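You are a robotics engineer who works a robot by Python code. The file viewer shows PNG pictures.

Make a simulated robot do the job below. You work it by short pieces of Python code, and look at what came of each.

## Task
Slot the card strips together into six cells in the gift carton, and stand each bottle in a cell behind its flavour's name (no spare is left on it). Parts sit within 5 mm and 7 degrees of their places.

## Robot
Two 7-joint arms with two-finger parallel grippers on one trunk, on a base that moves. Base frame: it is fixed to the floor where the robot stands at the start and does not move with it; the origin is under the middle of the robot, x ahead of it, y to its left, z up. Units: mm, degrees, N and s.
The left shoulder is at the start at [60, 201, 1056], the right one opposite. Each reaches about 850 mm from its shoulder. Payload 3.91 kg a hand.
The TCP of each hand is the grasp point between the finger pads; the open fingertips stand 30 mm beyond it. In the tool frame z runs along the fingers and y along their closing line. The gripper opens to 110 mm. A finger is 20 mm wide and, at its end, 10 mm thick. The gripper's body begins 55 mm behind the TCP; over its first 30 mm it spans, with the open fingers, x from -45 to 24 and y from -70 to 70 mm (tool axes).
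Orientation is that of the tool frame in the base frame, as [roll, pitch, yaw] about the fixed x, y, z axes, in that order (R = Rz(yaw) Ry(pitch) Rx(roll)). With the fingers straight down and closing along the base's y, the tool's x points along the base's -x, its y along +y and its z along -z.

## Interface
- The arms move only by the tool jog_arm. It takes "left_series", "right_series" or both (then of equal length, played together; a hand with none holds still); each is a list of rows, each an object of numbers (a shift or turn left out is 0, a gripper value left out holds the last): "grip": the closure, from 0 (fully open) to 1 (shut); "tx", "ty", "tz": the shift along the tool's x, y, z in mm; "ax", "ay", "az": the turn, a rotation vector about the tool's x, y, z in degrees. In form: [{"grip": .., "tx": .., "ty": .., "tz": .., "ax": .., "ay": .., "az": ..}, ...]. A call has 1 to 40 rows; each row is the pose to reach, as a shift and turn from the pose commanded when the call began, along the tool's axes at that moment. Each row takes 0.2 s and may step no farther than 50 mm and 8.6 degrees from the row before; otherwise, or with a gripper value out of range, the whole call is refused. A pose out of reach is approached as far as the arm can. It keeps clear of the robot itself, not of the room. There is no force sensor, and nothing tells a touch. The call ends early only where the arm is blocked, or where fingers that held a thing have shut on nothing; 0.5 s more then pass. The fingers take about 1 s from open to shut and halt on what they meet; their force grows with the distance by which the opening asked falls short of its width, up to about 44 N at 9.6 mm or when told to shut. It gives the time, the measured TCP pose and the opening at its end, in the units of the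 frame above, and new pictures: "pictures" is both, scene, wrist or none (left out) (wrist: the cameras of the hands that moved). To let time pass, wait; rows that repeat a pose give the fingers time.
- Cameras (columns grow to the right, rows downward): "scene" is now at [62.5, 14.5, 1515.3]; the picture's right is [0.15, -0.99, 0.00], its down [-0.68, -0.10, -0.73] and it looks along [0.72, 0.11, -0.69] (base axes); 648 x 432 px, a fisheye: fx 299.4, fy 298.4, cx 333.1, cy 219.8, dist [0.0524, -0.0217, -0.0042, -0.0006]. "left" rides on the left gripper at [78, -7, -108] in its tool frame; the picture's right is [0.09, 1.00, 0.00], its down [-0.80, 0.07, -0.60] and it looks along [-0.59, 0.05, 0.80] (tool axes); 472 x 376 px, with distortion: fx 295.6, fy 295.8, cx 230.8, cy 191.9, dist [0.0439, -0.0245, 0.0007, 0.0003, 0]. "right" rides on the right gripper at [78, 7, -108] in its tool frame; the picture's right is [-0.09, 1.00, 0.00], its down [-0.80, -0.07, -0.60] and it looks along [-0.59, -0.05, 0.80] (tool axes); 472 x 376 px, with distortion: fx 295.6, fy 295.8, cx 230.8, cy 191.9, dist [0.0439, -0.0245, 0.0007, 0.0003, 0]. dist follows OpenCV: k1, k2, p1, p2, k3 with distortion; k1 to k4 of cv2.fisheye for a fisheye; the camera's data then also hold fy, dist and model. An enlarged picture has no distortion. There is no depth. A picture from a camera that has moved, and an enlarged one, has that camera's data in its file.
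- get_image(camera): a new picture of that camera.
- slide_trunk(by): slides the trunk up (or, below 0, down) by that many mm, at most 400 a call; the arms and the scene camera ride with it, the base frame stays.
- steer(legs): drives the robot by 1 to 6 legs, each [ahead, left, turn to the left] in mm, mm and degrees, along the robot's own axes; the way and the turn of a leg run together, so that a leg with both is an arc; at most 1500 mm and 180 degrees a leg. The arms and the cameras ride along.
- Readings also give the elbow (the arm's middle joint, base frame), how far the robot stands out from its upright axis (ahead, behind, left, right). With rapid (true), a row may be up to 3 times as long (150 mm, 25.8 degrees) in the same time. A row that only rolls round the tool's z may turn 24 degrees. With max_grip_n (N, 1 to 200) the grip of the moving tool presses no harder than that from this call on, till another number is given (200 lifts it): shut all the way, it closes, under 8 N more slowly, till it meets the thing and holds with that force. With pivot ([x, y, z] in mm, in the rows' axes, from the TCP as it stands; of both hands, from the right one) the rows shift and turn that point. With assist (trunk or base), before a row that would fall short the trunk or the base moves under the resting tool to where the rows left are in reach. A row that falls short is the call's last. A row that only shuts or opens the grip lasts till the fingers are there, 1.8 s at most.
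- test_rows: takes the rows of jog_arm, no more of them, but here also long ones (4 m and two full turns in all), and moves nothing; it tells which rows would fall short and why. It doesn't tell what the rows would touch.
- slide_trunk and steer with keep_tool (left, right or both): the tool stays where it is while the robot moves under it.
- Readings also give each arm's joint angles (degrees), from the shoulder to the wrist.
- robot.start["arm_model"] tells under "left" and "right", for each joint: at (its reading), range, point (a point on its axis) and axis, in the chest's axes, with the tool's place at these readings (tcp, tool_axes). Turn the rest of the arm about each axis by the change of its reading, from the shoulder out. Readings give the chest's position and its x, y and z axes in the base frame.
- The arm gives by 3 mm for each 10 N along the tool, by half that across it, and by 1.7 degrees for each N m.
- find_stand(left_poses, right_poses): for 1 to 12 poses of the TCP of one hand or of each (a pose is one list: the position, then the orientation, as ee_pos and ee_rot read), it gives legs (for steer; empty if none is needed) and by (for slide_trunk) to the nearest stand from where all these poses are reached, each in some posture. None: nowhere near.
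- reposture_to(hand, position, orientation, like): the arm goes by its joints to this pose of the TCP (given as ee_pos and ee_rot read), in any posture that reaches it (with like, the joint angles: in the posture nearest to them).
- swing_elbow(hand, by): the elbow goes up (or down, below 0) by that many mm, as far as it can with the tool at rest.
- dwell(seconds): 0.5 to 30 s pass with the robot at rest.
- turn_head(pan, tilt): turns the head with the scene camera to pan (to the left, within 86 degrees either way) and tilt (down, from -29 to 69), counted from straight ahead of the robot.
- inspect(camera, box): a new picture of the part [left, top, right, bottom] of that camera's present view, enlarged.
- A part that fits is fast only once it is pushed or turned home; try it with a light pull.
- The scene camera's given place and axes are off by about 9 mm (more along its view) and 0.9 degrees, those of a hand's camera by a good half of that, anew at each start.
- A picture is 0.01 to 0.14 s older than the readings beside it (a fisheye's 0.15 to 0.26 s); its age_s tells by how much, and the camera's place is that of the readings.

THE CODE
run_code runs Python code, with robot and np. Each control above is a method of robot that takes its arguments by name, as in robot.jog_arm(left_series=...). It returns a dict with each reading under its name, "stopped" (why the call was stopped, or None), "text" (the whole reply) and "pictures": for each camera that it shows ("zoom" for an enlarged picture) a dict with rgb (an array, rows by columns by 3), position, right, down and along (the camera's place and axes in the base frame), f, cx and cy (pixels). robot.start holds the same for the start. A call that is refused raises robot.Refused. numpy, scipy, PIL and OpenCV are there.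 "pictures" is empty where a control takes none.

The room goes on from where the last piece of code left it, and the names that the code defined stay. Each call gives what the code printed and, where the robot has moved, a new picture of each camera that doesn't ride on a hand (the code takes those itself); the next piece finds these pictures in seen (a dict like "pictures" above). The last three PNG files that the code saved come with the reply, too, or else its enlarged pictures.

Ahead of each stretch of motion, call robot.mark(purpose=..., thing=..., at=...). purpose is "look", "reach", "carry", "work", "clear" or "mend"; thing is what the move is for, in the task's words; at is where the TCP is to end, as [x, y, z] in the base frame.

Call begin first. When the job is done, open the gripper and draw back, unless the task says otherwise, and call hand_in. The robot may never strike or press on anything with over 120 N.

Request:
begin()

```text
The code runs in /workdir/runs/start0.
time: 0.0
left_ee_pos: [295.9, 333.2, 1236.0]
left_ee_rot: [180.0, -0.1, 180.0]
left_width: 110.1
left_joint angles: [14.5, -11.9, 12.4, 87.5, -17.9, 102.7, -6.5]
left_elbow: [-8.7, 296.4, 1371.6]
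right_ee_pos: [375.5, -25.1, 1252.9]
right_ee_rot: [-180.0, -0.1, 180.0]
right_width: 109.9
right_joint angles: [-52.4, 22.0, -13.1, 67.7, -10.7, 103.6, 38.3]
right_elbow: [137.6, -213.9, 1381.6]
trunk travel left (down, up): [-500.0, 90.0]
robot x, y, heading: [-0.5, 1.5, 0.0]
stands out: [429.0, 287.0, 404.0, 298.0]
chest position: [1.7, 0.4, 1055.3]
chest axes: [[1.0, 0.0, -0.001], [0.0, 1.0, -0.0007], [0.001, 0.0007, 1.0]]
head pan, tilt: [8.4, 43.3]
at 0 s; pictures: scene
```

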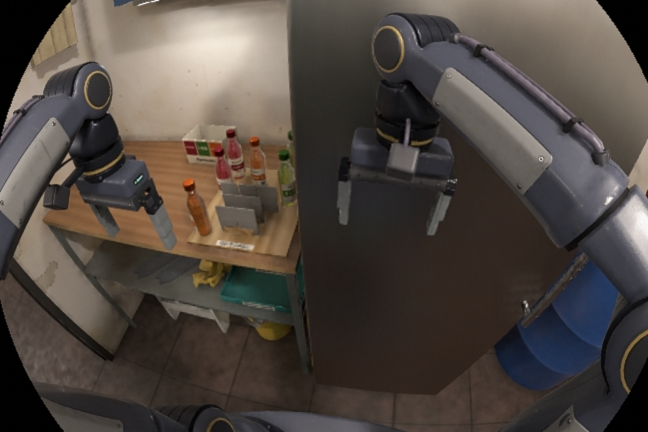

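```python
from PIL import Image
import cv2, json
print(robot.start.keys())
print(robot.start['arm_model'])
def save(p,name): Image.fromarray(np.asarray(p['rgb']).astype(np.uint8)).save(name)
r=robot.inspect(camera='scene',box=[160,110,320,270])
z=r['pictures']['zoom']; print(r['text']); print({k:v for k,v in z.items() if k!='rgb'}, z['rgb'].shape)
save(z,'a.png')
r=robot.get_image(camera='left'); save(r['pictures']['left'],'b.png')
print({k:v for k,v in r['pictures']['left'].items() if k!='rgb'})
r=robot.get_image(camera='right'); save(r['pictures']['right'],'c.png')
```

```text
dict_keys(['stopped', 'text', 'time', 'left_ee_pos', 'left_ee_rot', 'left_width', 'left_joint angles', 'left_elbow', 'right_ee_pos', 'right_ee_rot', 'right_width', 'right_joint angles', 'right_elbow', 'trunk travel left (down, up)', 'robot x, y, heading', 'stands out', 'chest position', 'chest axes', 'head pan, tilt', 'pictures', 'arm_model'])
{'left': {'at': [14.47, -11.92, 12.44, 87.48, -17.95, 102.71, -6.48], 'range': [[-129.0, 129.0], [-84.0, 118.0], [-147.0, 147.0], [2.0, 152.0], [-164.0, 164.0], [-115.0, 115.0], [-172.0, 172.0]], 'point': [[59.1, 145.6, -150.8], [59.0, 200.7, 0.4], [38.6, 229.8, 95.4], [-8.9, 297.5, 317.1], [87.8, 308.5, 339.1], [293.4, 331.8, 386.0], [293.5, 331.9, 316.0]], 'axis': [[-0.0009, 0.3423, 0.9396], [-0.2496, 0.9098, -0.3317], [0.2009, -0.2864, -0.9368], [-0.0398, 0.9531, -0.2999], [-0.9691, -0.11, -0.221], [-0.1129, 0.9936, 0.0006], [-0.001, -0.0007, 1.0]], 'slides': [False, False, False, False, False, False, False], 'tcp': [293.6, 332.0, 181.0], 'tool_axes': [[-1.0, 0.0, -0.001], [0.0, 1.0, 0.0007], [0.001, 0.0007, -1.0]]}, 'right': {'at': [-52.43, 21.99, -13.09, 67.7, -10.73, 103.62, 38.34], 'range': [[-129.0, 129.0], [-84.0, 118.0], [-147.0, 147.0], [2.0, 152.0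], [-164.0, 164.0], [-115.0, 115.0], [-172.0, 172.0]], 'point': [[59.1, -146.8, -151.0], [59.0, -202.1, 0.1], [82.0, -206.1, 98.8], [135.8, -215.5, 329.0], [211.9, -155.4, 352.7], [373.5, -27.5, 402.9], [373.6, -27.4, 332.9]], 'axis': [[0.0009, 0.3435, -0.9392], [-0.7929, 0.5726, 0.2086], [0.2273, -0.0398, 0.973], [-0.6442, 0.7432, 0.1809], [0.762, 0.6028, 0.2367], [-0.6205, 0.7842, -0.0001], [0.001, 0.0007, -1.0]], 'slides': [False, False, False, False, False, False, False], 'tcp': [373.7, -27.3, 197.9], 'tool_axes': [[-1.0, -0.0002, -0.001], [-0.0002, 1.0, 0.0007], [0.001, 0.0007, -1.0]]}}
3.45 times; it has an f, cx and cy of its own
{'position': array([  62.5,   14.5, 1515.3]), 'right': array([ 1.467e-01, -9.892e-01,  5.000e-04]), 'down': array([-0.6792, -0.1011, -0.727 ]), 'along': array([ 0.7192,  0.1063, -0.6866]), 'f': 1031.6, 'cx': 693.0, 'cy': 447.4, 'age_s': 0.217} (648, 648, 3)
{'position': array([ 219.1,  326.8, 1344.1]), 'right': array([-8.730e-02,  9.962e-01, -3.000e-04]), 'down': array([0.8024, 0.0705, 0.5925]), 'along': array([ 0.5903,  0.0516, -0.8056]), 'f': 295.6, 'cx': 230.8, 'cy': 191.9, 'fy': 295.8, 'dist': array([ 0.0439, -0.0245,  0.0007,  0.0003,  0.    ]), 'model': 'radial', 'age_s': 0.037}
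at 0 s; pictures: a.png, b.png, c.png
```

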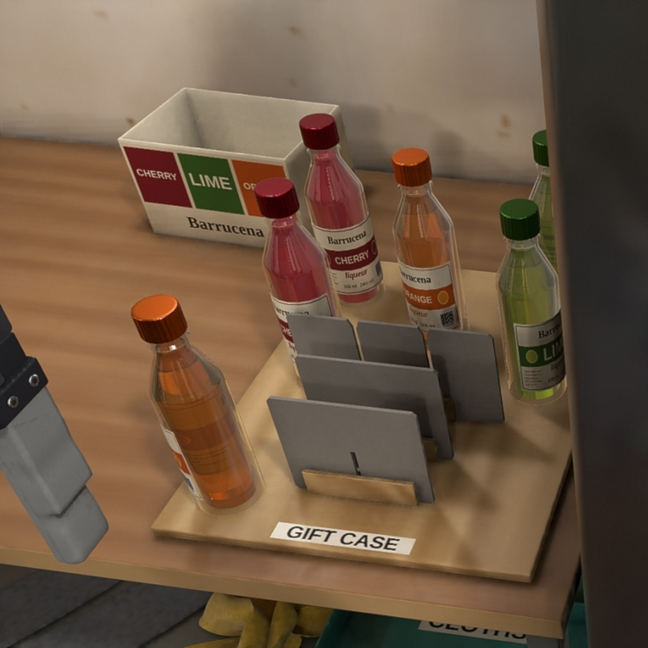

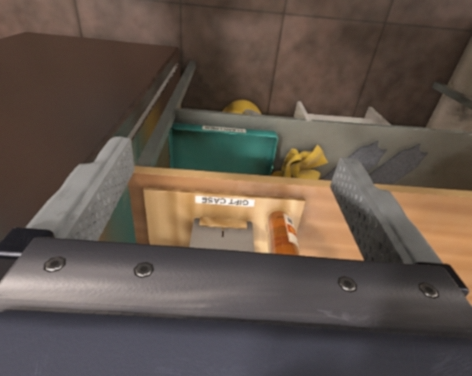

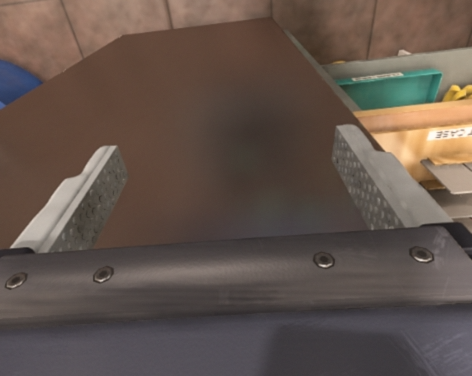

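```python
def zoom(cam,box,name=None):
    r=robot.inspect(camera=cam,box=[int(b) for b in box]); z=r['pictures']['zoom']
    if name: save(z,name)
    return z
def ray(p,u,v):
    f=p['f']; fy=p.get('fy',f)
    K=np.array([[f,0,p['cx']],[0,fy,p['cy']],[0,0,1.]])
    pt=np.array([[[u,v]]],float)
    if 'dist' in p and p.get('model')=='radial':
        x,y=cv2.undistortPoints(pt,K,np.array(p['dist'],float))[0,0]
    elif 'dist' in p:
        x,y=cv2.fisheye.undistortPoints(pt,K,np.array(p['dist'],float))[0,0]
    else:
        x,y=(u-p['cx'])/f,(v-p['cy'])/fy
    d=x*np.array(p['right'])+y*np.array(p['down'])+np.array(p['along'])
    return np.array(p['position'],float),d/np.linalg.norm(d)
def onz(p,u,v,z):
    o,d=ray(p,u,v); return o+d*(z-o[2])/d[2]
def proj(p,X):
    X=np.atleast_2d(np.array(X,float))-np.array(p['position'])
    c=np.stack([X@np.array(p['right']),X@np.array(p['down']),X@np.array(p['along'])],1)
    f=p['f']; fy=p.get('fy',f)
    K=np.array([[f,0,p['cx']],[0,fy,p['cy']],[0,0,1.]])
    if 'dist' in p and p.get('model')=='radial':
        return cv2.projectPoints(c,np.zeros(3),np.zeros(3),K,np.array(p['dist'],float))[0][:,0]
    elif 'dist' in p:
        return cv2.fisheye.projectPoints(c[:,None,:],np.zeros(3),np.zeros(3),K,np.array(p['dist'],float))[0][:,0]
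    return np.stack([c[:,0]/c[:,2]*f+p['cx'],c[:,1]/c[:,2]*fy+p['cy']],1)
def tri(obs):
    A=np.zeros((3,3));b=np.zeros(3);rs=[ray(*o) for o in obs]
    for o,d in rs:
        M=np.eye(3)-np.outer(d,d);A+=M;b+=M@o
    X=np.linalg.solve(A,b)
    return X,[float(np.linalg.norm(np.cross(X-o,d))) for o,d in rs]
np.set_printoptions(precision=2,suppress=True)
Z0=z
S0=robot.start['pictures']['scene']
Z1=zoom('scene',[175,110,255,180],'a.png')
Z2=zoom('scene',[205,170,295,260],'b.png')
L1=zoom('left',[125,130,335,270],'c.png')
```

```text
at 0 s; pictures: a.png, b.png, c.png
```

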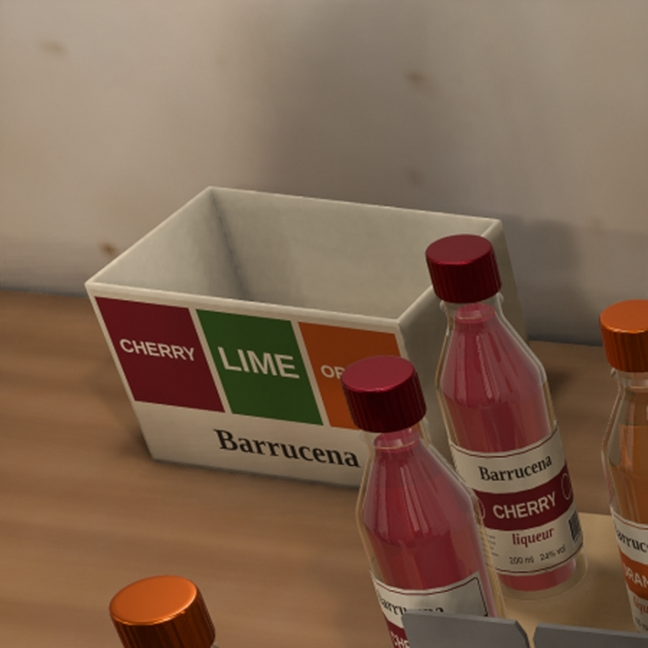

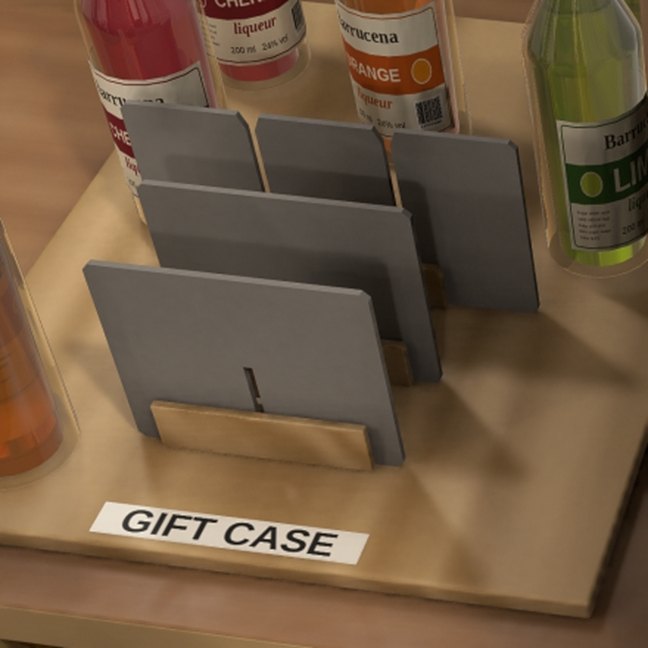

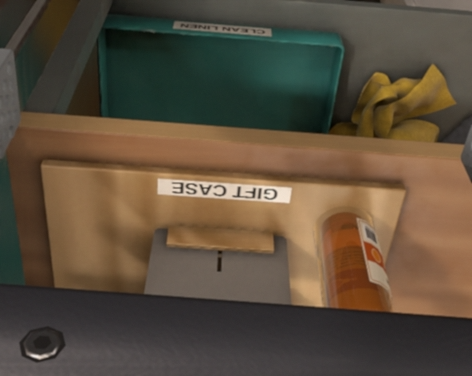

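```python
print(tri([(Z0,152,528),(L1,405,189)]))
print(tri([(Z0,531,578),(L1,41,161)]))
for a,b in [((106,502),(290,203)),((369,534),(158,194)),((358,564),(157,179)),((90,531),(292,187)),((248,368),(219,271))]:
    print(tri([(Z2,*a),(L1,*b)]))
R1=zoom('right',[340,60,472,220],'a.png')
Z3=zoom('scene',[245,110,335,220],'b.png')
Z4=zoom('scene',[20,100,320,400],'c.png')
```

```text
(array([501.36, 472.44, 964.4 ]), [1.8797051568198138, 1.8797051568198806])
(array([526.54, 202.86, 926.9 ]), [2.357154734815952, 2.35715473481622])
(array([531.68, 394.04, 950.96]), [2.3120980507706244, 2.3120980507705697])
(array([540.74, 293.6 , 939.33]), [2.5624898564712355, 2.5624898564714593])
(array([525.96, 292.65, 939.21]), [2.9032748772975423, 2.9032748772976276])
(array([516.65, 393.56, 950.77]), [2.21045478480639, 2.210454784806235])
(array([571.54, 343.76, 989.78]), [0.6600723770082854, 0.6600723770084277])
at 0 s; pictures: a.png, b.png, c.png
```

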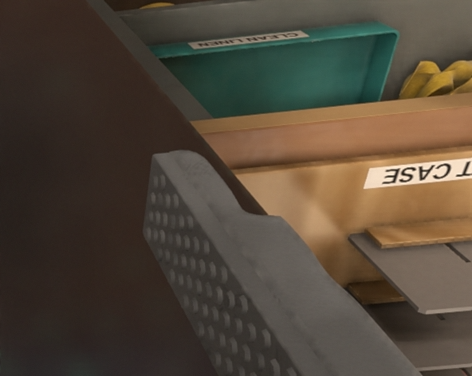

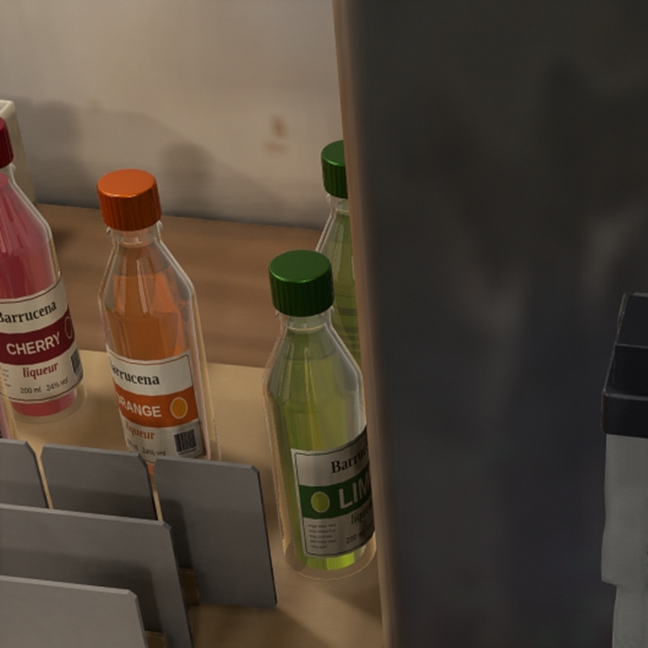

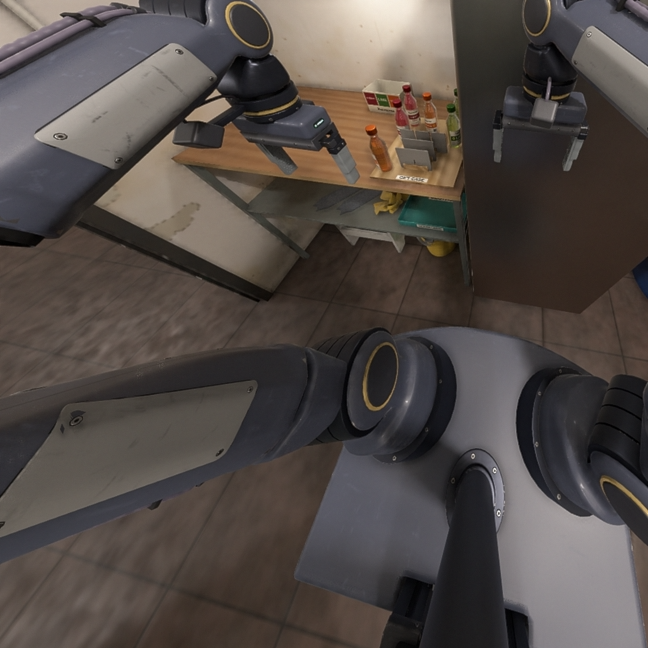

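```python
print({k:v for k,v in S0.items() if k!='rgb'})
for n,uv in dict(legR=(308,371),legL=(133,327),cabL=(315,383),cabR=(436,395),wall1=(110,360),wall2=(15,275)).items():
    print(n,onz(S0,*uv,0))
print(tri([(Z2,369,534),(R1,364,188)]),tri([(Z2,358,564),(R1,369,168)]))
print(tri([(L1,158,194),(R1,364,188)]),tri([(L1,157,179),(R1,369,168)]))
for zt in (880,900,920):
    print(zt,'board',onz(Z0,152,528,zt),onz(Z0,531,578,zt),'carton FL bottom',onz(Z1,152,459,zt-8),'edge',onz(Z0,0,551,zt-8),onz(Z0,562,622,zt-8), onz(S0,43,220,zt-8))
Z5=zoom('scene',[100,230,330,400],'a.png')
Z6=zoom('scene',[0,180,200,400],'b.png')
```

```text
{'position': array([  62.5,   14.5, 1515.3]), 'right': array([ 0.15, -0.99,  0.  ]), 'down': array([-0.68, -0.1 , -0.73]), 'along': array([ 0.72,  0.11, -0.69]), 'f': 299.4, 'cx': 333.1, 'cy': 219.8, 'fy': 298.4, 'dist': array([ 0.05, -0.02, -0.  , -0.  ]), 'model': 'fisheye', 'age_s': 0.217}
legR [527.7 210.8   0. ]
legL [ 523.7  1317.27    0.  ]
cabL [470.25 164.65   0.  ]
cabR [ 466.95 -443.05    0.  ]
wall1 [ 268.98 1366.67    0.  ]
wall2 [ 500.13 2998.23    0.  ]
(array([573.8 , 311.11, 884.67]), [8.834160853746546, 8.834160853746734]) (array([556.91, 309.65, 885.19]), [8.846183813534923, 8.846183813534868])
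(array([560.15, 289.61, 909.07]), [6.56053054365678, 6.560530543656874]) (array([544.65, 288.49, 909.04]), [6.635929526178177, 6.63592952617787])
880 board [565.84 541.73 880.  ] [560.3  217.51 880.  ] carton FL bottom [1004.19  788.82  872.  ] edge [530.15 658.41 872.  ] [527.76 185.16 872.  ] [ 544.86 1391.73  872.  ]
900 board [550.   525.14 900.  ] [544.63 211.12 900.  ] carton FL bottom [974.91 764.74 892.  ] edge [515.61 638.39 892.  ] [513.3  179.85 892.  ] [ 529.87 1348.91  892.  ]
920 board [534.15 508.54 920.  ] [528.96 204.73 920.  ] carton FL bottom [945.63 740.67 912.  ] edge [501.07 618.37 912.  ] [498.83 174.55 912.  ] [ 514.87 1306.09  912.  ]
at 0 s; pictures: a.png, b.png
```

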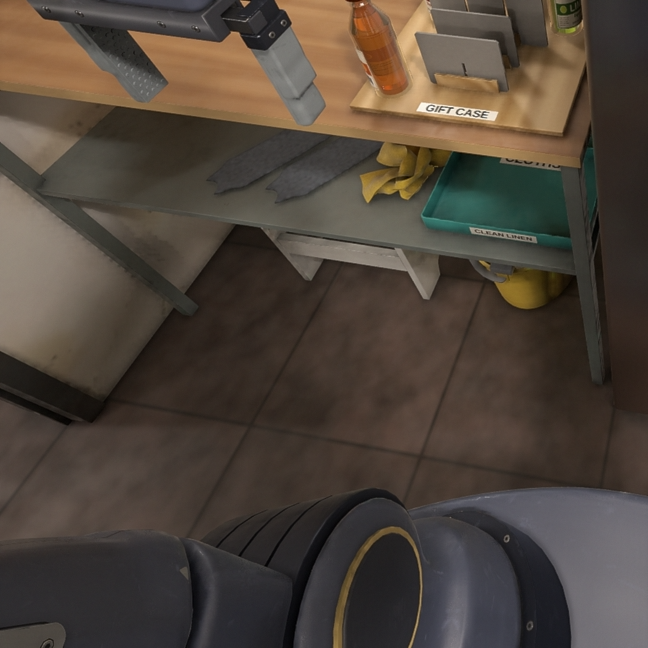

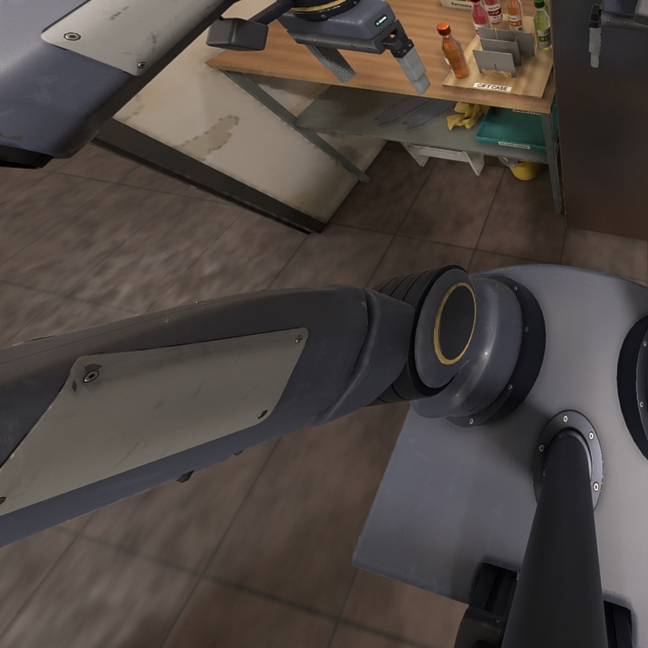

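```python
def onx(p,u,v,x):
    o,d=ray(p,u,v); return o+d*(x-o[0])/d[0]
def ony(p,u,v,y):
    o,d=ray(p,u,v); return o+d*(y-o[1])/d[1]
print('shelf',onx(Z5,573,252,527),onx(Z5,573,275,527),onx(Z5,80,205,527))
print('stool feet',onz(Z5,308,279,0),onz(Z5,427,299,0),'bucket',onz(Z5,525,308,0))
print('base corner',onx(Z6,355,563,-287),[onz(Z6,355,563,z) for z in (300,400,500,700)],[onz(Z6,412,422,z) for z in (300,400,500,700)])
print('carton', onx(Z1,86,285,970),onx(Z1,398,320,970))
for zt in (985,1000,1010):
  print([onz(Z1,*uv,zt) for uv in [(86,285),(398,320),(500,220),(210,186)]])
Z7=zoom('scene',[150,300,500,432],'a.png')
for pose in ([1030,660,1100,180,0,180],[1030,660,1100,180,45,180],[1030,660,1100,180,-45,180]):
    print(robot.find_stand(left_poses=[pose])['text'])
```

```text
shelf [527.   221.14 606.48] [527.   229.43 521.64] [ 527.   1233.85  516.94]
stool feet [ 653.8  1052.71    0.  ] [649.08 708.82   0.  ] bucket [664.16 444.41   0.  ]
base corner [-287.    420.35  428.8 ] [array([-328.43,  468.46,  300.  ]), array([-296.27,  431.11,  400.  ]), array([-264.1 ,  393.76,  500.  ]), array([-199.76,  319.05,  700.  ])] [array([-135.66,  458.09,  300.  ]), array([-119.36,  421.59,  400.  ]), array([-103.05,  385.09,  500.  ]), array([-70.44, 312.09, 700.  ])]
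carton [ 970.    757.18 1007.13] [ 970.    575.64 1000.  ]
[array([1009.52,  789.52,  985.  ]), array([996.41, 591.97, 985.  ]), array([1125.85,  584.88,  985.  ]), array([1144.68,  784.86,  985.  ])]
[array([ 982.73,  767.59, 1000.  ]), array([ 970.  ,  575.64, 1000.  ]), array([1095.77,  568.75, 1000.  ]), array([1114.07,  763.07, 1000.  ])]
[array([ 964.87,  752.98, 1010.  ]), array([ 952.38,  564.75, 1010.  ]), array([1075.72,  557.99, 1010.  ]), array([1093.66,  748.54, 1010.  ])]
legs: None
by: None
legs: [[300.0, 450.0, 0.0], [0.0, 0.0, -30.0]]
by: -100.0
legs: None
by: None
at 0 s; pictures: scene, a.png
```

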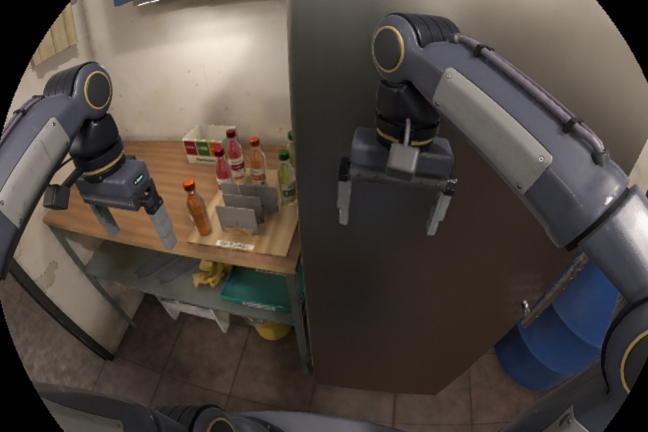

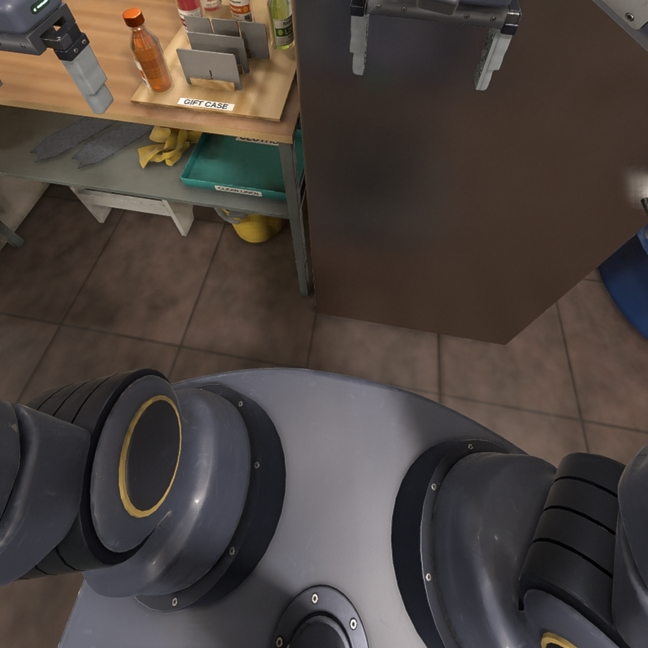

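```python
print([onz(Z7,320,368,z) for z in (0,850,880,900)], [onz(Z6,355,563,z) for z in (850,880,900)],[onz(Z6,412,422,z) for z in (850,880,900)])
ZL0=zoom('scene',[85,165,185,265],'a.png')
ZR0=zoom('scene',[330,130,465,245],'b.png')
HL0=robot.get_image(camera='left')['pictures']['left']
HR0=robot.get_image(camera='right')['pictures']['right']
st0=robot.start
```

```text
[array([322.1 , 125.55,   0.  ]), array([176.48,  63.26, 850.  ]), array([171.34,  61.06, 880.  ]), array([167.91,  59.59, 900.  ])] [array([-151.51,  263.02,  850.  ]), array([-141.86,  251.81,  880.  ]), array([-135.43,  244.34,  900.  ])] [array([-45.98, 257.34, 850.  ]), array([-41.09, 246.39, 880.  ]), array([-37.83, 239.09, 900.  ])]
at 0 s; pictures: a.png, b.png
```

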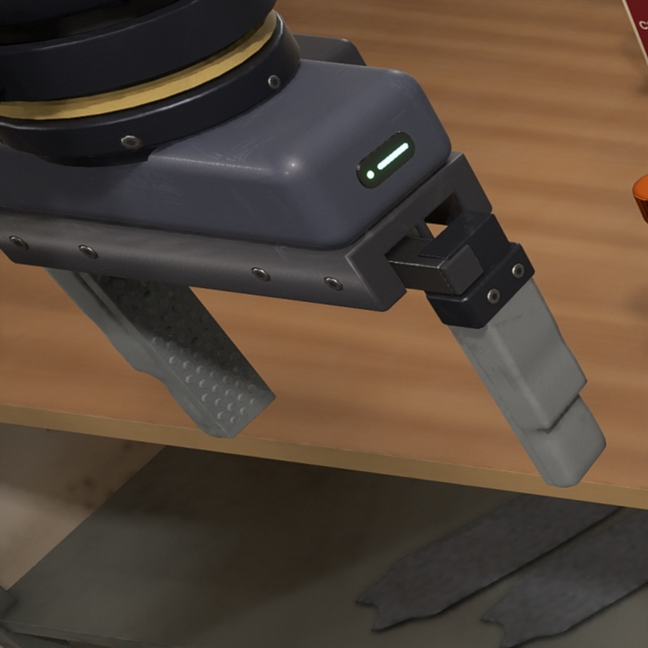

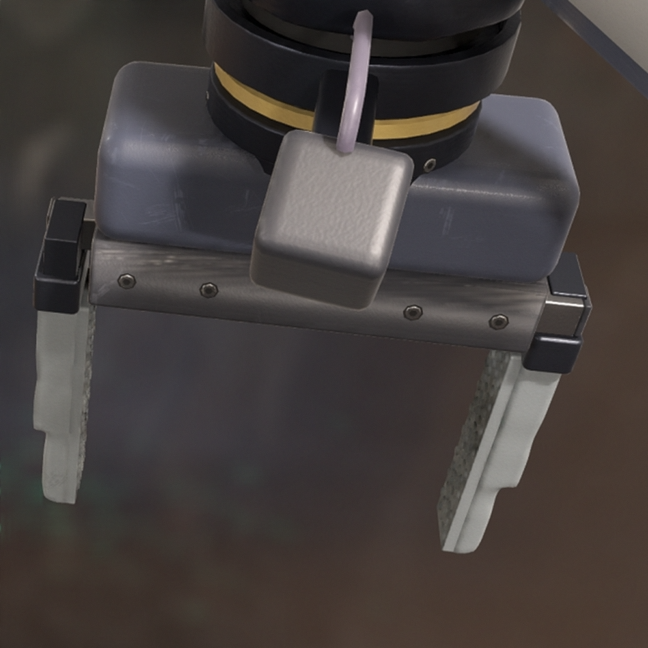

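```python
robot.mark(purpose='reach',thing='card strips',at=[525,655,1253])
r=robot.steer(legs=[[0,340,0],[150,340,0]]); print(r['text']); st1=r
S1=r['pictures']['scene']
```

```text
time: 4.5
left_ee_pos: [455.8, 1008.2, 1237.7]
left_ee_rot: [-179.9, -0.1, 179.2]
left_width: 110.1
left_joint angles: [14.5, -11.8, 12.4, 87.3, -17.9, 102.8, -6.5]
left_elbow: [149.6, 976.2, 1373.2]
right_ee_pos: [528.0, 647.4, 1253.2]
right_ee_rot: [-179.9, -0.1, 179.2]
right_width: 109.9
right_joint angles: [-52.4, 22.0, -13.1, 67.6, -10.7, 103.7, 38.3]
right_elbow: [288.5, 460.5, 1384.9]
trunk travel left (down, up): [-500.0, 90.0]
robot x, y, heading: [152.5, 679.6, -0.9]
stands out: [429.0, 287.0, 404.0, 297.0]
chest position: [154.6, 679.5, 1055.5]
chest axes: [[0.9999, -0.0144, -0.0011], [0.0144, 0.9999, -0.0009], [0.0011, 0.0008, 1.0]]
head pan, tilt: [8.4, 43.3]
at 4 s; pictures: scene
```

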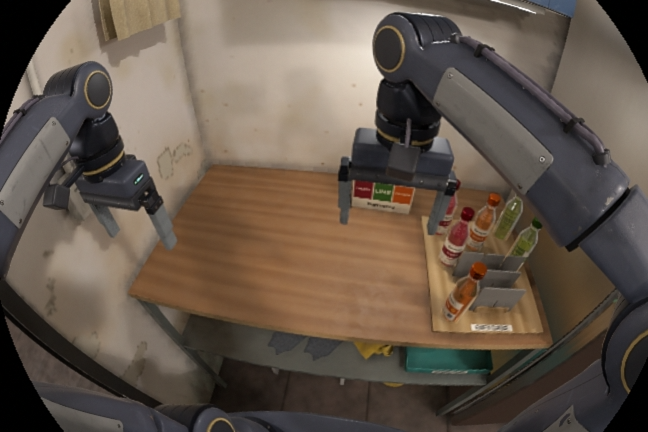

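```python
Y1=zoom('scene',[340,160,430,230],'a.png')
Y2=zoom('scene',[420,180,560,350],'b.png')
Y3=zoom('scene',[425,235,545,345],'c.png')
print({k:v for k,v in S1.items() if k!='rgb'})
```

```text
{'position': array([ 216.2,  692. , 1515.3]), 'right': array([ 0.13, -0.99,  0.  ]), 'down': array([-0.68, -0.09, -0.73]), 'along': array([ 0.72,  0.1 , -0.69]), 'f': 299.4, 'cx': 333.1, 'cy': 219.8, 'fy': 298.4, 'dist': array([ 0.05, -0.02, -0.  , -0.  ]), 'model': 'fisheye', 'age_s': 0.226}
at 4 s; pictures: a.png, b.png, c.png
```

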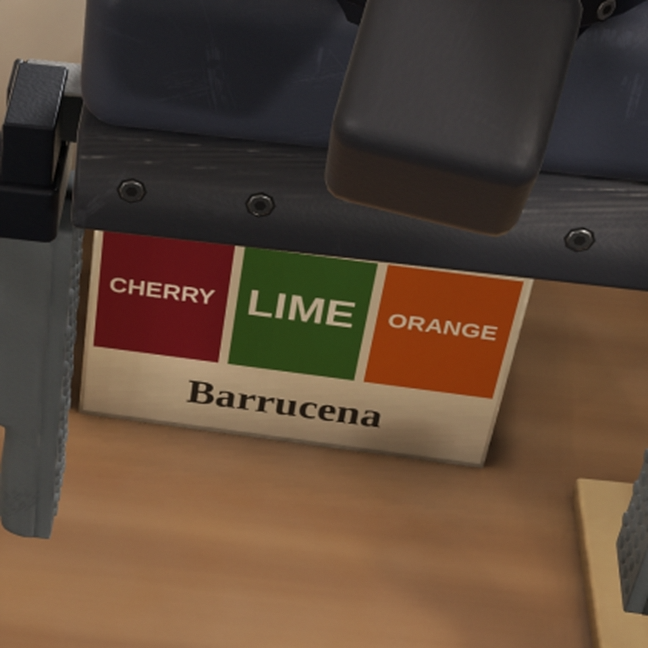

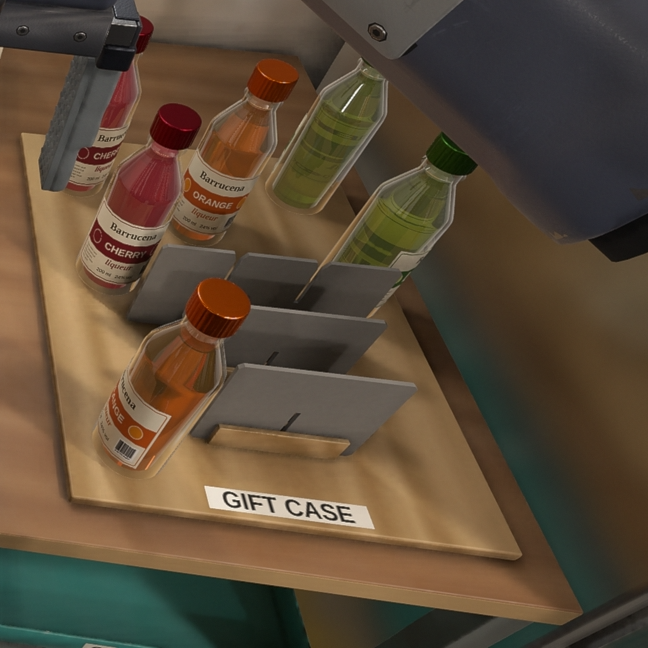

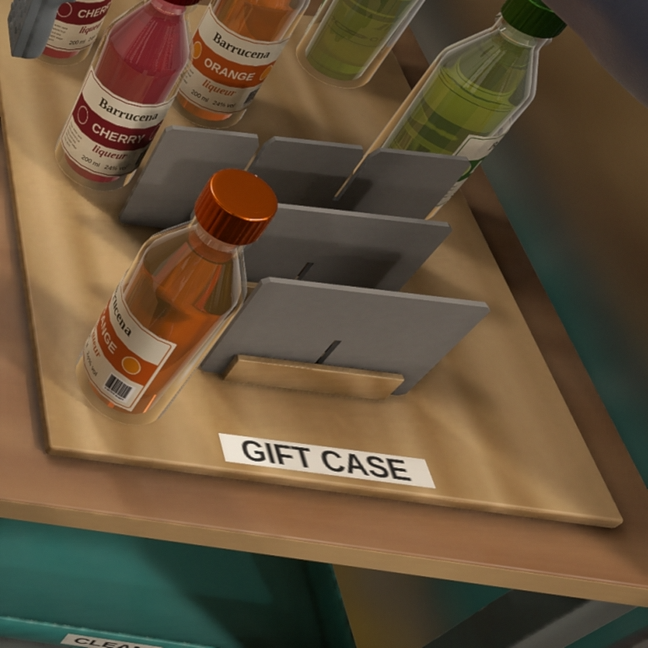

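```python
from scipy.spatial.transform import Rotation as Rot
from scipy.optimize import least_squares
def Rof(rpy): return Rot.from_euler('xyz',rpy,degrees=True).as_matrix()
def tool(st,h): return np.array(st[h+'_ee_pos'],float),Rof(st[h+'_ee_rot'])
CAL={c:np.zeros(6) for c in ('scene','left','right')}
def tag(cam,g,*ps):
    for p in ps: p['cam']=cam; p['g']=g
def cor(p,cal=None,e=None):
    c=(cal or CAL)[p['cam']]
    if e is not None: c=c+e
    A=np.stack([p['right'],p['down'],p['along']],1).astype(float)
    u,s,vt=np.linalg.svd(A);A=u@vt
    A2=A@Rot.from_rotvec(np.radians(c[3:])).as_matrix()
    q=dict(p); q['position']=np.array(p['position'])+A@c[:3]; q['right'],q['down'],q['along']=A2.T
    return q
tag('scene','s0',S0,Z0,Z1,Z2,Z3,Z4,Z5,Z6,Z7,ZL0,ZR0); tag('scene','s1',S1,Y1,Y2,Y3); tag('left','l0',L1,HL0); tag('right','r0',R1,HR0)
OBS={
'lBL':[(Z2,106,502),(Y3,219,433),(L1,290,203)],
'lBR':[(Z2,369,534),(Y3,425,459),(L1,158,194),(R1,364,188)],
'lFR':[(Z2,358,564),(Y3,436,489),(L1,157,179),(R1,369,168)],
'lFL':[(Z2,90,531),(Y3,225,461),(L1,292,187)],
'bFR':[(Z2,592,604),(Y3,622,522),(L1,41,161)],
'bFL':[(Z0,152,528),(Y3,49,449),(L1,405,189)],
'slotA':[(Z2,248,368),(Y3,336,341),(L1,219,271)],
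'chBL':[(Z1,134,400),(Y1,94,346)],'chBR':[(Z1,224,412),(Y1,219,362)],
'liBL':[(Z1,231,413),(Y1,228,363)],'liBR':[(Z1,321,424),(Y1,355,380)],'liTR':[(Z1,292,321),(Y1,377,263)],
'orTL':[(Z1,299,322),(Y1,387,265)],'orTR':[(Z1,395,333),(Y1,524,281)],'cFLb':[(Z1,152,459),(Y1,80,411)]}
def tp(st,h,v): p,R=tool(st,h); return p+R@np.array(v,float)
KN=[(ZR0,76,503,tp(st0,'right',[10,55,30])),(ZR0,443,550,tp(st0,'right',[10,-55,30])),(ZL0,232,437,tp(st0,'left',[10,55,30])),(ZL0,275,397,tp(st0,'left',[-10,55,30]))]
LEVEL=[['lBL','lBR','lFR','lFL'],['chBL','chBR','liBL','liBR'],['liTR','orTL','orTR'],['bFR','bFL']]
GE={}
def ba(verbose=True):
    global PT
    names=list(OBS); gs=sorted({o[0]['g'] for n in names for o in OBS[n]}|{k[0]['g'] for k in KN})
    X0=np.concatenate([CAL[c] for c in CAL]+[np.zeros(6*len(gs))]+[tri([(cor(p),u,v) for p,u,v in OBS[n]])[0] for n in names])
    def un(x):
        cal={c:x[6*i:6*i+6] for i,c in enumerate(CAL)}
        ge={g:x[18+6*i:24+6*i] for i,g in enumerate(gs)}
        k=18+6*len(gs)
        return cal,ge,{n:x[k+3*i:k+3*i+3] for i,n in enumerate(names)}
    def f(x):
        cal,ge,P=un(x); res=[];C={}
        def cc(p):
            if id(p) not in C: C[id(p)]=cor(p,cal,ge[p['g']])
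            return C[id(p)]
        for n in names:
            for p,u,v in OBS[n]: res+=list((proj(cc(p),P[n])[0]-[u,v])/1.2)
        for p,u,v,X in KN: res+=list((proj(cc(p),X)[0]-[u,v])/3)
        for L in LEVEL:
            zs=np.array([P[n][2] for n in L]); res+=list((zs-zs.mean())/0.3)
        for c in cal: res+=list(cal[c]/(np.array([5,5,8,.55,.55,.55])*(1 if c=='scene' else .6)))
        for g in ge: res+=list(ge[g]/np.array([.4,.4,.4,.05,.05,.05]))
        return np.array(res)
    s=least_squares(f,X0,loss='soft_l1',x_scale='jac',max_nfev=60)
    cal,ge,PT=un(s.x); CAL.update(cal); GE.update(ge)
    print(cal,'rms',np.sqrt(np.mean(s.fun**2)))
    if verbose:
        for n in names: print(n,PT[n],[np.round(proj(cor(p,cal,ge[p['g']]),PT[n])[0]-[u,v],1).tolist() for p,u,v in OBS[n]])
        for p,u,v,X in KN: print('kn',proj(cor(p,cal,ge[p['g']]),X)[0]-[u,v])
for p,u,v,X in KN: print(proj(p,X)[0]-[u,v])
ba()
```

```text
[29.27 -5.53]
[ 16.37 -16.14]
[69.56 16.68]
[68.44 14.54]
{'scene': array([ 6.66, -3.31, 14.19, -0.26,  0.37, -1.27]), 'left': array([-0.4 , -2.78, -2.11,  0.44, -0.07, -0.67]), 'right': array([ 0.35,  2.8 ,  0.31, -0.29,  0.03,  0.17])} rms 0.5472936670006028
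lBL [559.61 399.3  907.01] [[0.3, -0.6], [-0.8, 0.7], [-0.4, -0.7]]
lBR [561.67 289.33 907.01] [[0.3, -0.4], [-0.7, 0.8], [-0.1, -0.4], [-0.1, 0.2]]
lFR [545.93 288.34 906.91] [[-0.2, -0.2], [0.5, -0.4], [0.2, -0.7], [0.1, 0.1]]
lFL [543.9  398.93 906.9 ] [[-0.2, -0.5], [0.2, 0.5], [-0.2, 0.4]]
bFR [544.18 193.39 903.86] [[-0.4, 1.0], [0.2, -0.5], [-0.5, 3.7]]
bFL [538.1  493.17 903.91] [[0.3, 1.2], [0.1, -0.5], [0.4, -0.1]]
slotA [598.76 345.18 954.1 ] [[0.1, 0.1], [0.2, -0.2], [0.6, -0.1]]
chBL [930.71 713.34 939.38] [[-0.4, 0.1], [0.3, -0.3]]
chBR [928.66 658.91 939.41] [[-0.0, -0.2], [0.0, 0.1]]
liBL [928.67 654.94 939.38] [[-0.2, -0.4], [0.2, 0.1]]
liBR [926.29 600.67 939.5 ] [[0.7, 0.6], [-0.5, 0.0]]
liTR [ 928.91  600.78 1000.09] [[-0.3, -0.2], [0.3, -0.1]]
orTL [ 928.4   596.68 1000.08] [[-0.4, 0.0], [0.3, -0.3]]
orTR [ 926.51  541.82 1000.25] [[0.8, 0.5], [-0.6, 0.1]]
cFLb [931.62 717.16 900.49] [[-0.1, 0.3], [0.1, -0.3]]
kn [1.72 0.54]
kn [-0.9  -0.45]
kn [-1.76  1.28]
kn [ 1.77 -1.99]
at 4 s; pictures: none, as the robot has not moved
```

```python
def C(p): return cor(p,None,GE.get(p['g']))
print(onx(C(Z1),86,285,932),onx(C(Z1),398,320,926))
for zt in (1003,1006):
  print([onz(C(Z1),*uv,zt) for uv in [(85,285),(399,321),(501,220),(210,186)]])
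def T(*o): return tri([(C(p),u,v) for p,u,v in o])
print('capO1',T((Z0,156,308),(Y2,224,298)))
print('capC1',T((Z0,275,187),(Y2,180,115)))
print('capO2',T((Z0,411,156),(Y2,278,70)))
print('capL1',T((Z0,518,208),(Y2,459,146)))
print('A TR',T((Z2,362,290),(Y3,487,303)),'A TL',T((Z2,89,261),(Y3,268,277)))
print('B TR',T((Z2,403,208),(Y3,450,224)))
print('L TR',T((Z2,509,141),(Y3,468,158)),'L TL',T((Z2,126,103),(Y3,168,126)))
print('L s1 l',T((Z2,238,112),(Y3,255,134)),'L s1 r',T((Z2,261,116),(Y3,273,137)))
print('L s2 l',T((Z2,374,126),(Y3,362,146)),'L s2 r',T((Z2,397,129),(Y3,382,149)))
Y4=zoom('scene',[465,240,535,315],'a.png')
Y5=zoom('scene',[180,0,600,200],'b.png')
HR1=robot.get_image(camera='right')['pictures']['right']; save(HR1,'c.png')
tag('scene','s1',Y4,Y5);tag('right','r1',HR1)
```

```text
[ 932.    716.03 1007.16] [ 926.    538.12 1008.6 ]
[array([ 939. ,  722.4, 1003. ]), array([ 934.64,  543.08, 1003.  ]), array([1055.57,  538.08, 1003.  ]), array([1063.23,  718.68, 1003.  ])]
[array([ 933.87,  718.17, 1006.  ]), array([ 929.54,  539.91, 1006.  ]), array([1049.74,  534.94, 1006.  ]), array([1057.36,  714.47, 1006.  ])]
capO1 (array([ 581.73,  448.2 , 1088.05]), [0.1065553473725155, 0.10655534737238911])
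capC1 (array([ 746.44,  441.1 , 1088.6 ]), [0.3693424052833487, 0.36934240528323337])
capO2 (array([ 814.22,  354.47, 1088.65]), [0.03636694988937311, 0.03636694988957946])
capL1 (array([ 752.09,  246.15, 1086.09]), [2.0014856266764487, 2.0014856266764993])
A TR (array([ 601.45,  290.38, 1002.4 ]), [0.07821055363002477, 0.07821055362995342]) A TL (array([ 599.88,  399.53, 1001.67]), [0.4472203754057699, 0.4472203754057807])
B TR (array([ 650.59,  291.36, 1002.8 ]), [0.022505926159465922, 0.022505926159416028])
L TR (array([ 701.35,  263.39, 1002.31]), [0.23863707582236487, 0.23863707582244348]) L TL (array([700.15, 431.26, 999.94]), [0.40854477268323447, 0.4085447726830875])
L s1 l (array([ 701.27,  381.69, 1001.04]), [0.26686543897976533, 0.2668654389797897]) L s1 r (array([ 700.9 ,  371.45, 1000.67]), [0.29889994877047293, 0.2988999487705106])
L s2 l (array([ 701.26,  321.84, 1001.91]), [0.1666273753924237, 0.1666273753926936]) L s2 r (array([ 700.18,  311.34, 1002.59]), [0.1471929999761994, 0.14719299997616922])
at 4 s; pictures: a.png, b.png, c.png
```

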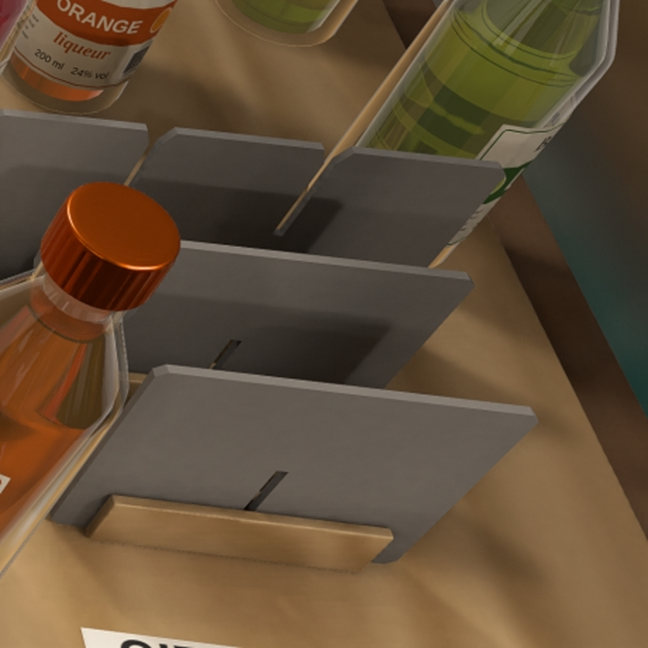

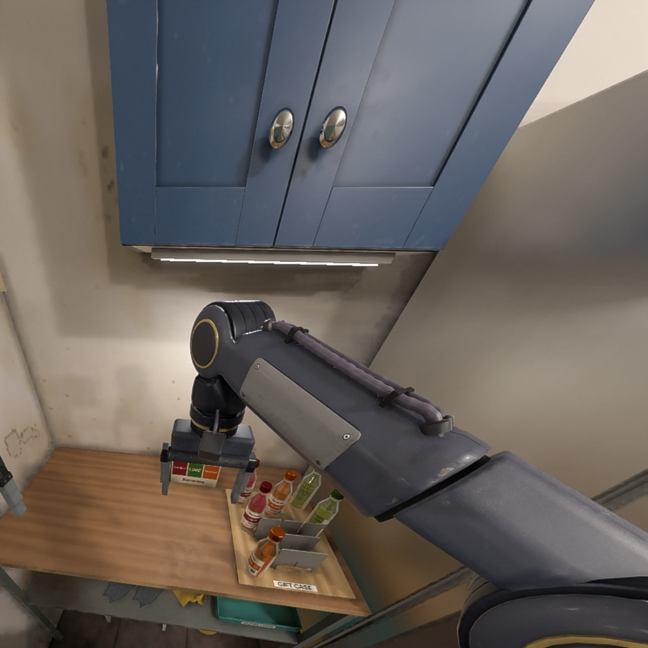

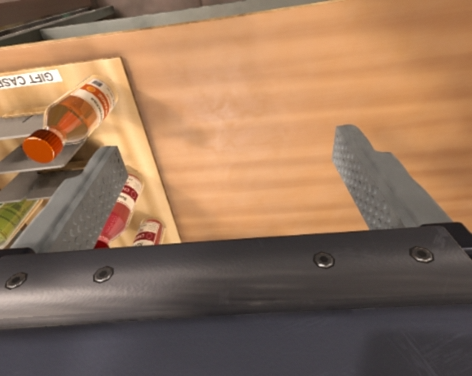

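```python
print('cupboard corner',T((Y5,122,245),(S0,115,6)))
print('table back',onz(C(Y5),56,448,900),onz(C(Y5),150,451,900))
print('table front',onz(C(Y2),0,533,900),onz(C(Y2),583,613,900),onz(C(S1),128,292,900),onz(C(S1),300,333,900))
print('stool',onz(C(Z5),308,279,0),onz(C(Z5),427,299,0),onz(C(S1),275,374,0),onz(C(S1),342,385,0),'bucket',onz(C(Z5),525,308,0),onz(C(S1),393,387,0),onz(C(S1),393,387,250))
print('leg',onz(C(Z5),597,384,0),onz(C(Z5),190,315,0),'cab',onz(C(Z7),316,312,0),onz(C(Z7),506,343,0))
print('shelf',onx(C(Z5),400,246,520),onx(C(Z5),573,275,520),onx(C(S1),340,378,520))
print('cab edge',onx(C(Z3),385,640,470),onx(C(Z3),333,0,470),onx(C(Z3),385,640,520))
print('cab/cupboard',ony(C(Y5),438,252,165),onx(C(Y5),372,362,1110))
for z in (850,880): print('chest',[onz(C(Z7),*uv,z)[:2] for uv in [(175,383),(250,368),(320,368),(400,385),(460,412),(525,452)]])
Y6=zoom('scene',[230,320,520,432],'a.png'); tag('scene','s1',Y6)
Y7=zoom('scene',[0,0,260,330],'b.png'); tag('scene','s1',Y7)
AM=robot.start['arm_model']
def fk(h,q):
    m=AM[h]; R=np.eye(3); t=np.zeros(3); pts=[]
    for i in range(7):
        p=np.array(m['point'][i]); a=np.array(m['axis'][i]); a=a/np.linalg.norm(a)
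        pts.append(R@p+t)
        Ri=Rot.from_rotvec(a*np.radians(q[i]-m['at'][i])).as_matrix()
        t=R@(p-Ri@p)+t; R=R@Ri
    return R@np.array(m['tcp'])+t, R@np.array(m['tool_axes']).T, pts
def RT(yaw=0,tilt=0):
    # fingers down, camera on the robot's side at yaw 0; tilt leans the fingertips away from the camera side
    return Rot.from_euler('z',yaw,degrees=True).as_matrix()@Rot.from_euler('y',-tilt,degrees=True).as_matrix()@np.diag([-1.,1,-1])
def ik(h,p,R,base,q0):
    Rb=Rot.from_euler('z',base[3],degrees=True).as_matrix(); pb=np.array(base[:3],float)
    pl=Rb.T@(np.array(p)-pb); Rl=Rb.T@R; rg=np.array(AM[h]['range'])
    def f(q):
        a,b,pts=fk(h,q)
        return np.concatenate([a-pl,300*Rot.from_matrix(b@Rl.T).as_rotvec(),[0.02*(q[2]-q0[2])]])
    s=least_squares(f,np.clip(q0,rg[:,0]+1,rg[:,1]-1),bounds=(rg[:,0],rg[:,1]))
    return s.x,np.linalg.norm(s.fun[:6]),Rb@fk(h,s.x)[2][3]+pb
q0=np.array(st1['right_joint angles'])
for base in ([290,720,1140,25],[260,720,1140,40]):
    print(base)
    for n,p,R in [('L',[700,347,1000],RT(90)),('A',[600,345,1000],RT(90)),('Lup',[991,626,1120],RT(88)),('Ldn',[991,626,1000],RT(88)),('Sup',[991,656,1120],RT(-2)),('O1',[582,448,1080],RT(-30)),('O1up',[582,448,1195],RT(-30)),('far',[1023,685,1195],RT(10)),('far15',[1023,685,1195],RT(10,15))]:
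        print(n,*ik('right',p,R,base,q0))
```

```text
cupboard corner (array([ 894.4 ,  854.05, 1550.08]), [2.321302840998779, 2.3213028409990595])
table back [1079.26 1274.76  900.  ] [1131.75  833.76  900.  ]
table front [507.05 543.38 900.  ] [512.29 167.62 900.  ] [ 500.01 1259.55  900.  ] [497.72 785.31 900.  ]
stool [ 642.03 1002.09    0.  ] [643.67 668.11   0.  ] [ 642.38 1008.1     0.  ] [643.02 670.33   0.  ] bucket [663.42 409.35   0.  ] [660.65 417.85   0.  ] [589.2  462.48 250.  ]
leg [518.25 184.63   0.  ] [ 505.61 1239.      0.  ] cab [475.63 134.04   0.  ] [ 488.06 -477.19    0.  ]
shelf [520.   518.24 546.19] [520.   201.55 544.27] [520.   685.68 531.92]
cab edge [ 470.    130.7  1120.11] [ 470.    130.57 1340.09] [ 520.    146.05 1070.91]
cab/cupboard [1060.16  165.   1555.9 ] [1110.    133.12 1322.32]
chest [array([141.32, 225.86]), array([171.9 , 136.14]), array([186.72,  45.21]), array([185.74, -60.42]), array([ 170.8 , -136.13]), array([ 145.96, -210.9 ])]
chest [array([138.34, 216.01]), array([167.52, 130.38]), array([181.67,  43.59]), array([180.73, -57.22]), array([ 166.48, -129.48]), array([ 142.77, -200.84])]
[290, 720, 1140, 25]
L [  47.98    8.14  -13.1   114.6   -12.22   40.49 -117.53] 3.6623058069348383e-13 [ 520.31  440.77 1442.17]
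A [-48.07 -84.   -55.34 128.44 -83.8  112.21 -69.3 ] 0.004117484364378791 [ 329.76  242.98 1087.14]
Lup [  5.62  44.52 -13.1   47.42 -10.34  83.78 -76.95] 4.909072018485921e-13 [ 686.59  566.61 1358.72]
Ldn [  9.09  50.6  -13.1   57.7   -9.92  66.82 -76.49] 6.664330340425314e-13 [ 709.92  568.82 1327.7 ]
Sup [  3.03  46.5  -13.1   45.63 -10.24  84.57  15.84] 1.5522869334615306e-13 [ 689.44  581.73 1354.44]
O1 [ 29.91 -27.67 -13.1  136.99 -24.62  58.48  23.63] 2.131318123218748e-13 [ 317.66  477.56 1448.01]
O1up [  4.66 -37.92 -13.1  120.7  -27.36  90.71  37.84] 1.505114115539871e-13 [ 272.96  405.5  1396.11]
far [  3.77  62.78 -13.44   2.    -8.51 111.37   1.88] 8.672239731232672 [ 730.81  623.56 1278.84]
far15 [ -1.6   43.32 -13.1   41.06 -12.62  78.66   6.38] 4.408271150045939e-13 [ 671.85  588.63 1373.51]
[260, 720, 1140, 40]
L [-48.05 -84.   -56.14 109.86 -91.85 112.2  -74.43] 0.003588689867922828 [ 421.71  269.53 1087.18]
A [-26.74 -84.   -55.63 122.59 -83.72 105.63 -79.83] 0.003870618091401734 [ 304.24  292.01 1121.02]
Lup [ 23.92  36.29 -13.1   51.21  -9.    82.   -81.39] 7.434012142591549e-13 [ 684.08  590.49 1368.31]
Ldn [ 27.29  42.92 -13.1   61.03  -8.03  65.05 -81.37] 3.8648850376678684e-13 [ 709.98  593.42 1336.51]
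Sup [ 20.93  37.66 -13.1   50.4   -9.34  82.39  11.78] 1.4673333084308052e-12 [ 686.27  603.51 1366.26]
O1 [-34.64 -75.9  -35.37 133.42 -60.   115.    67.99] 0.002178340610239331 [ 359.12  273.99 1153.18]
O1up [-22.66 -58.39 -22.93 117.82 -44.06 115.    60.19] 0.0009129479303231573 [ 337.58  305.85 1268.15]
far [ 21.2   52.96 -13.1    8.9   -7.62 109.05  -1.4 ] 3.977517009816621e-12 [ 731.47  640.93 1298.09]
far15 [ 15.97  33.73 -13.1   46.72 -11.41  76.19   2.67] 9.916698950262412e-12 [ 666.35  607.84 1386.55]
at 4 s; pictures: a.png, b.png
```

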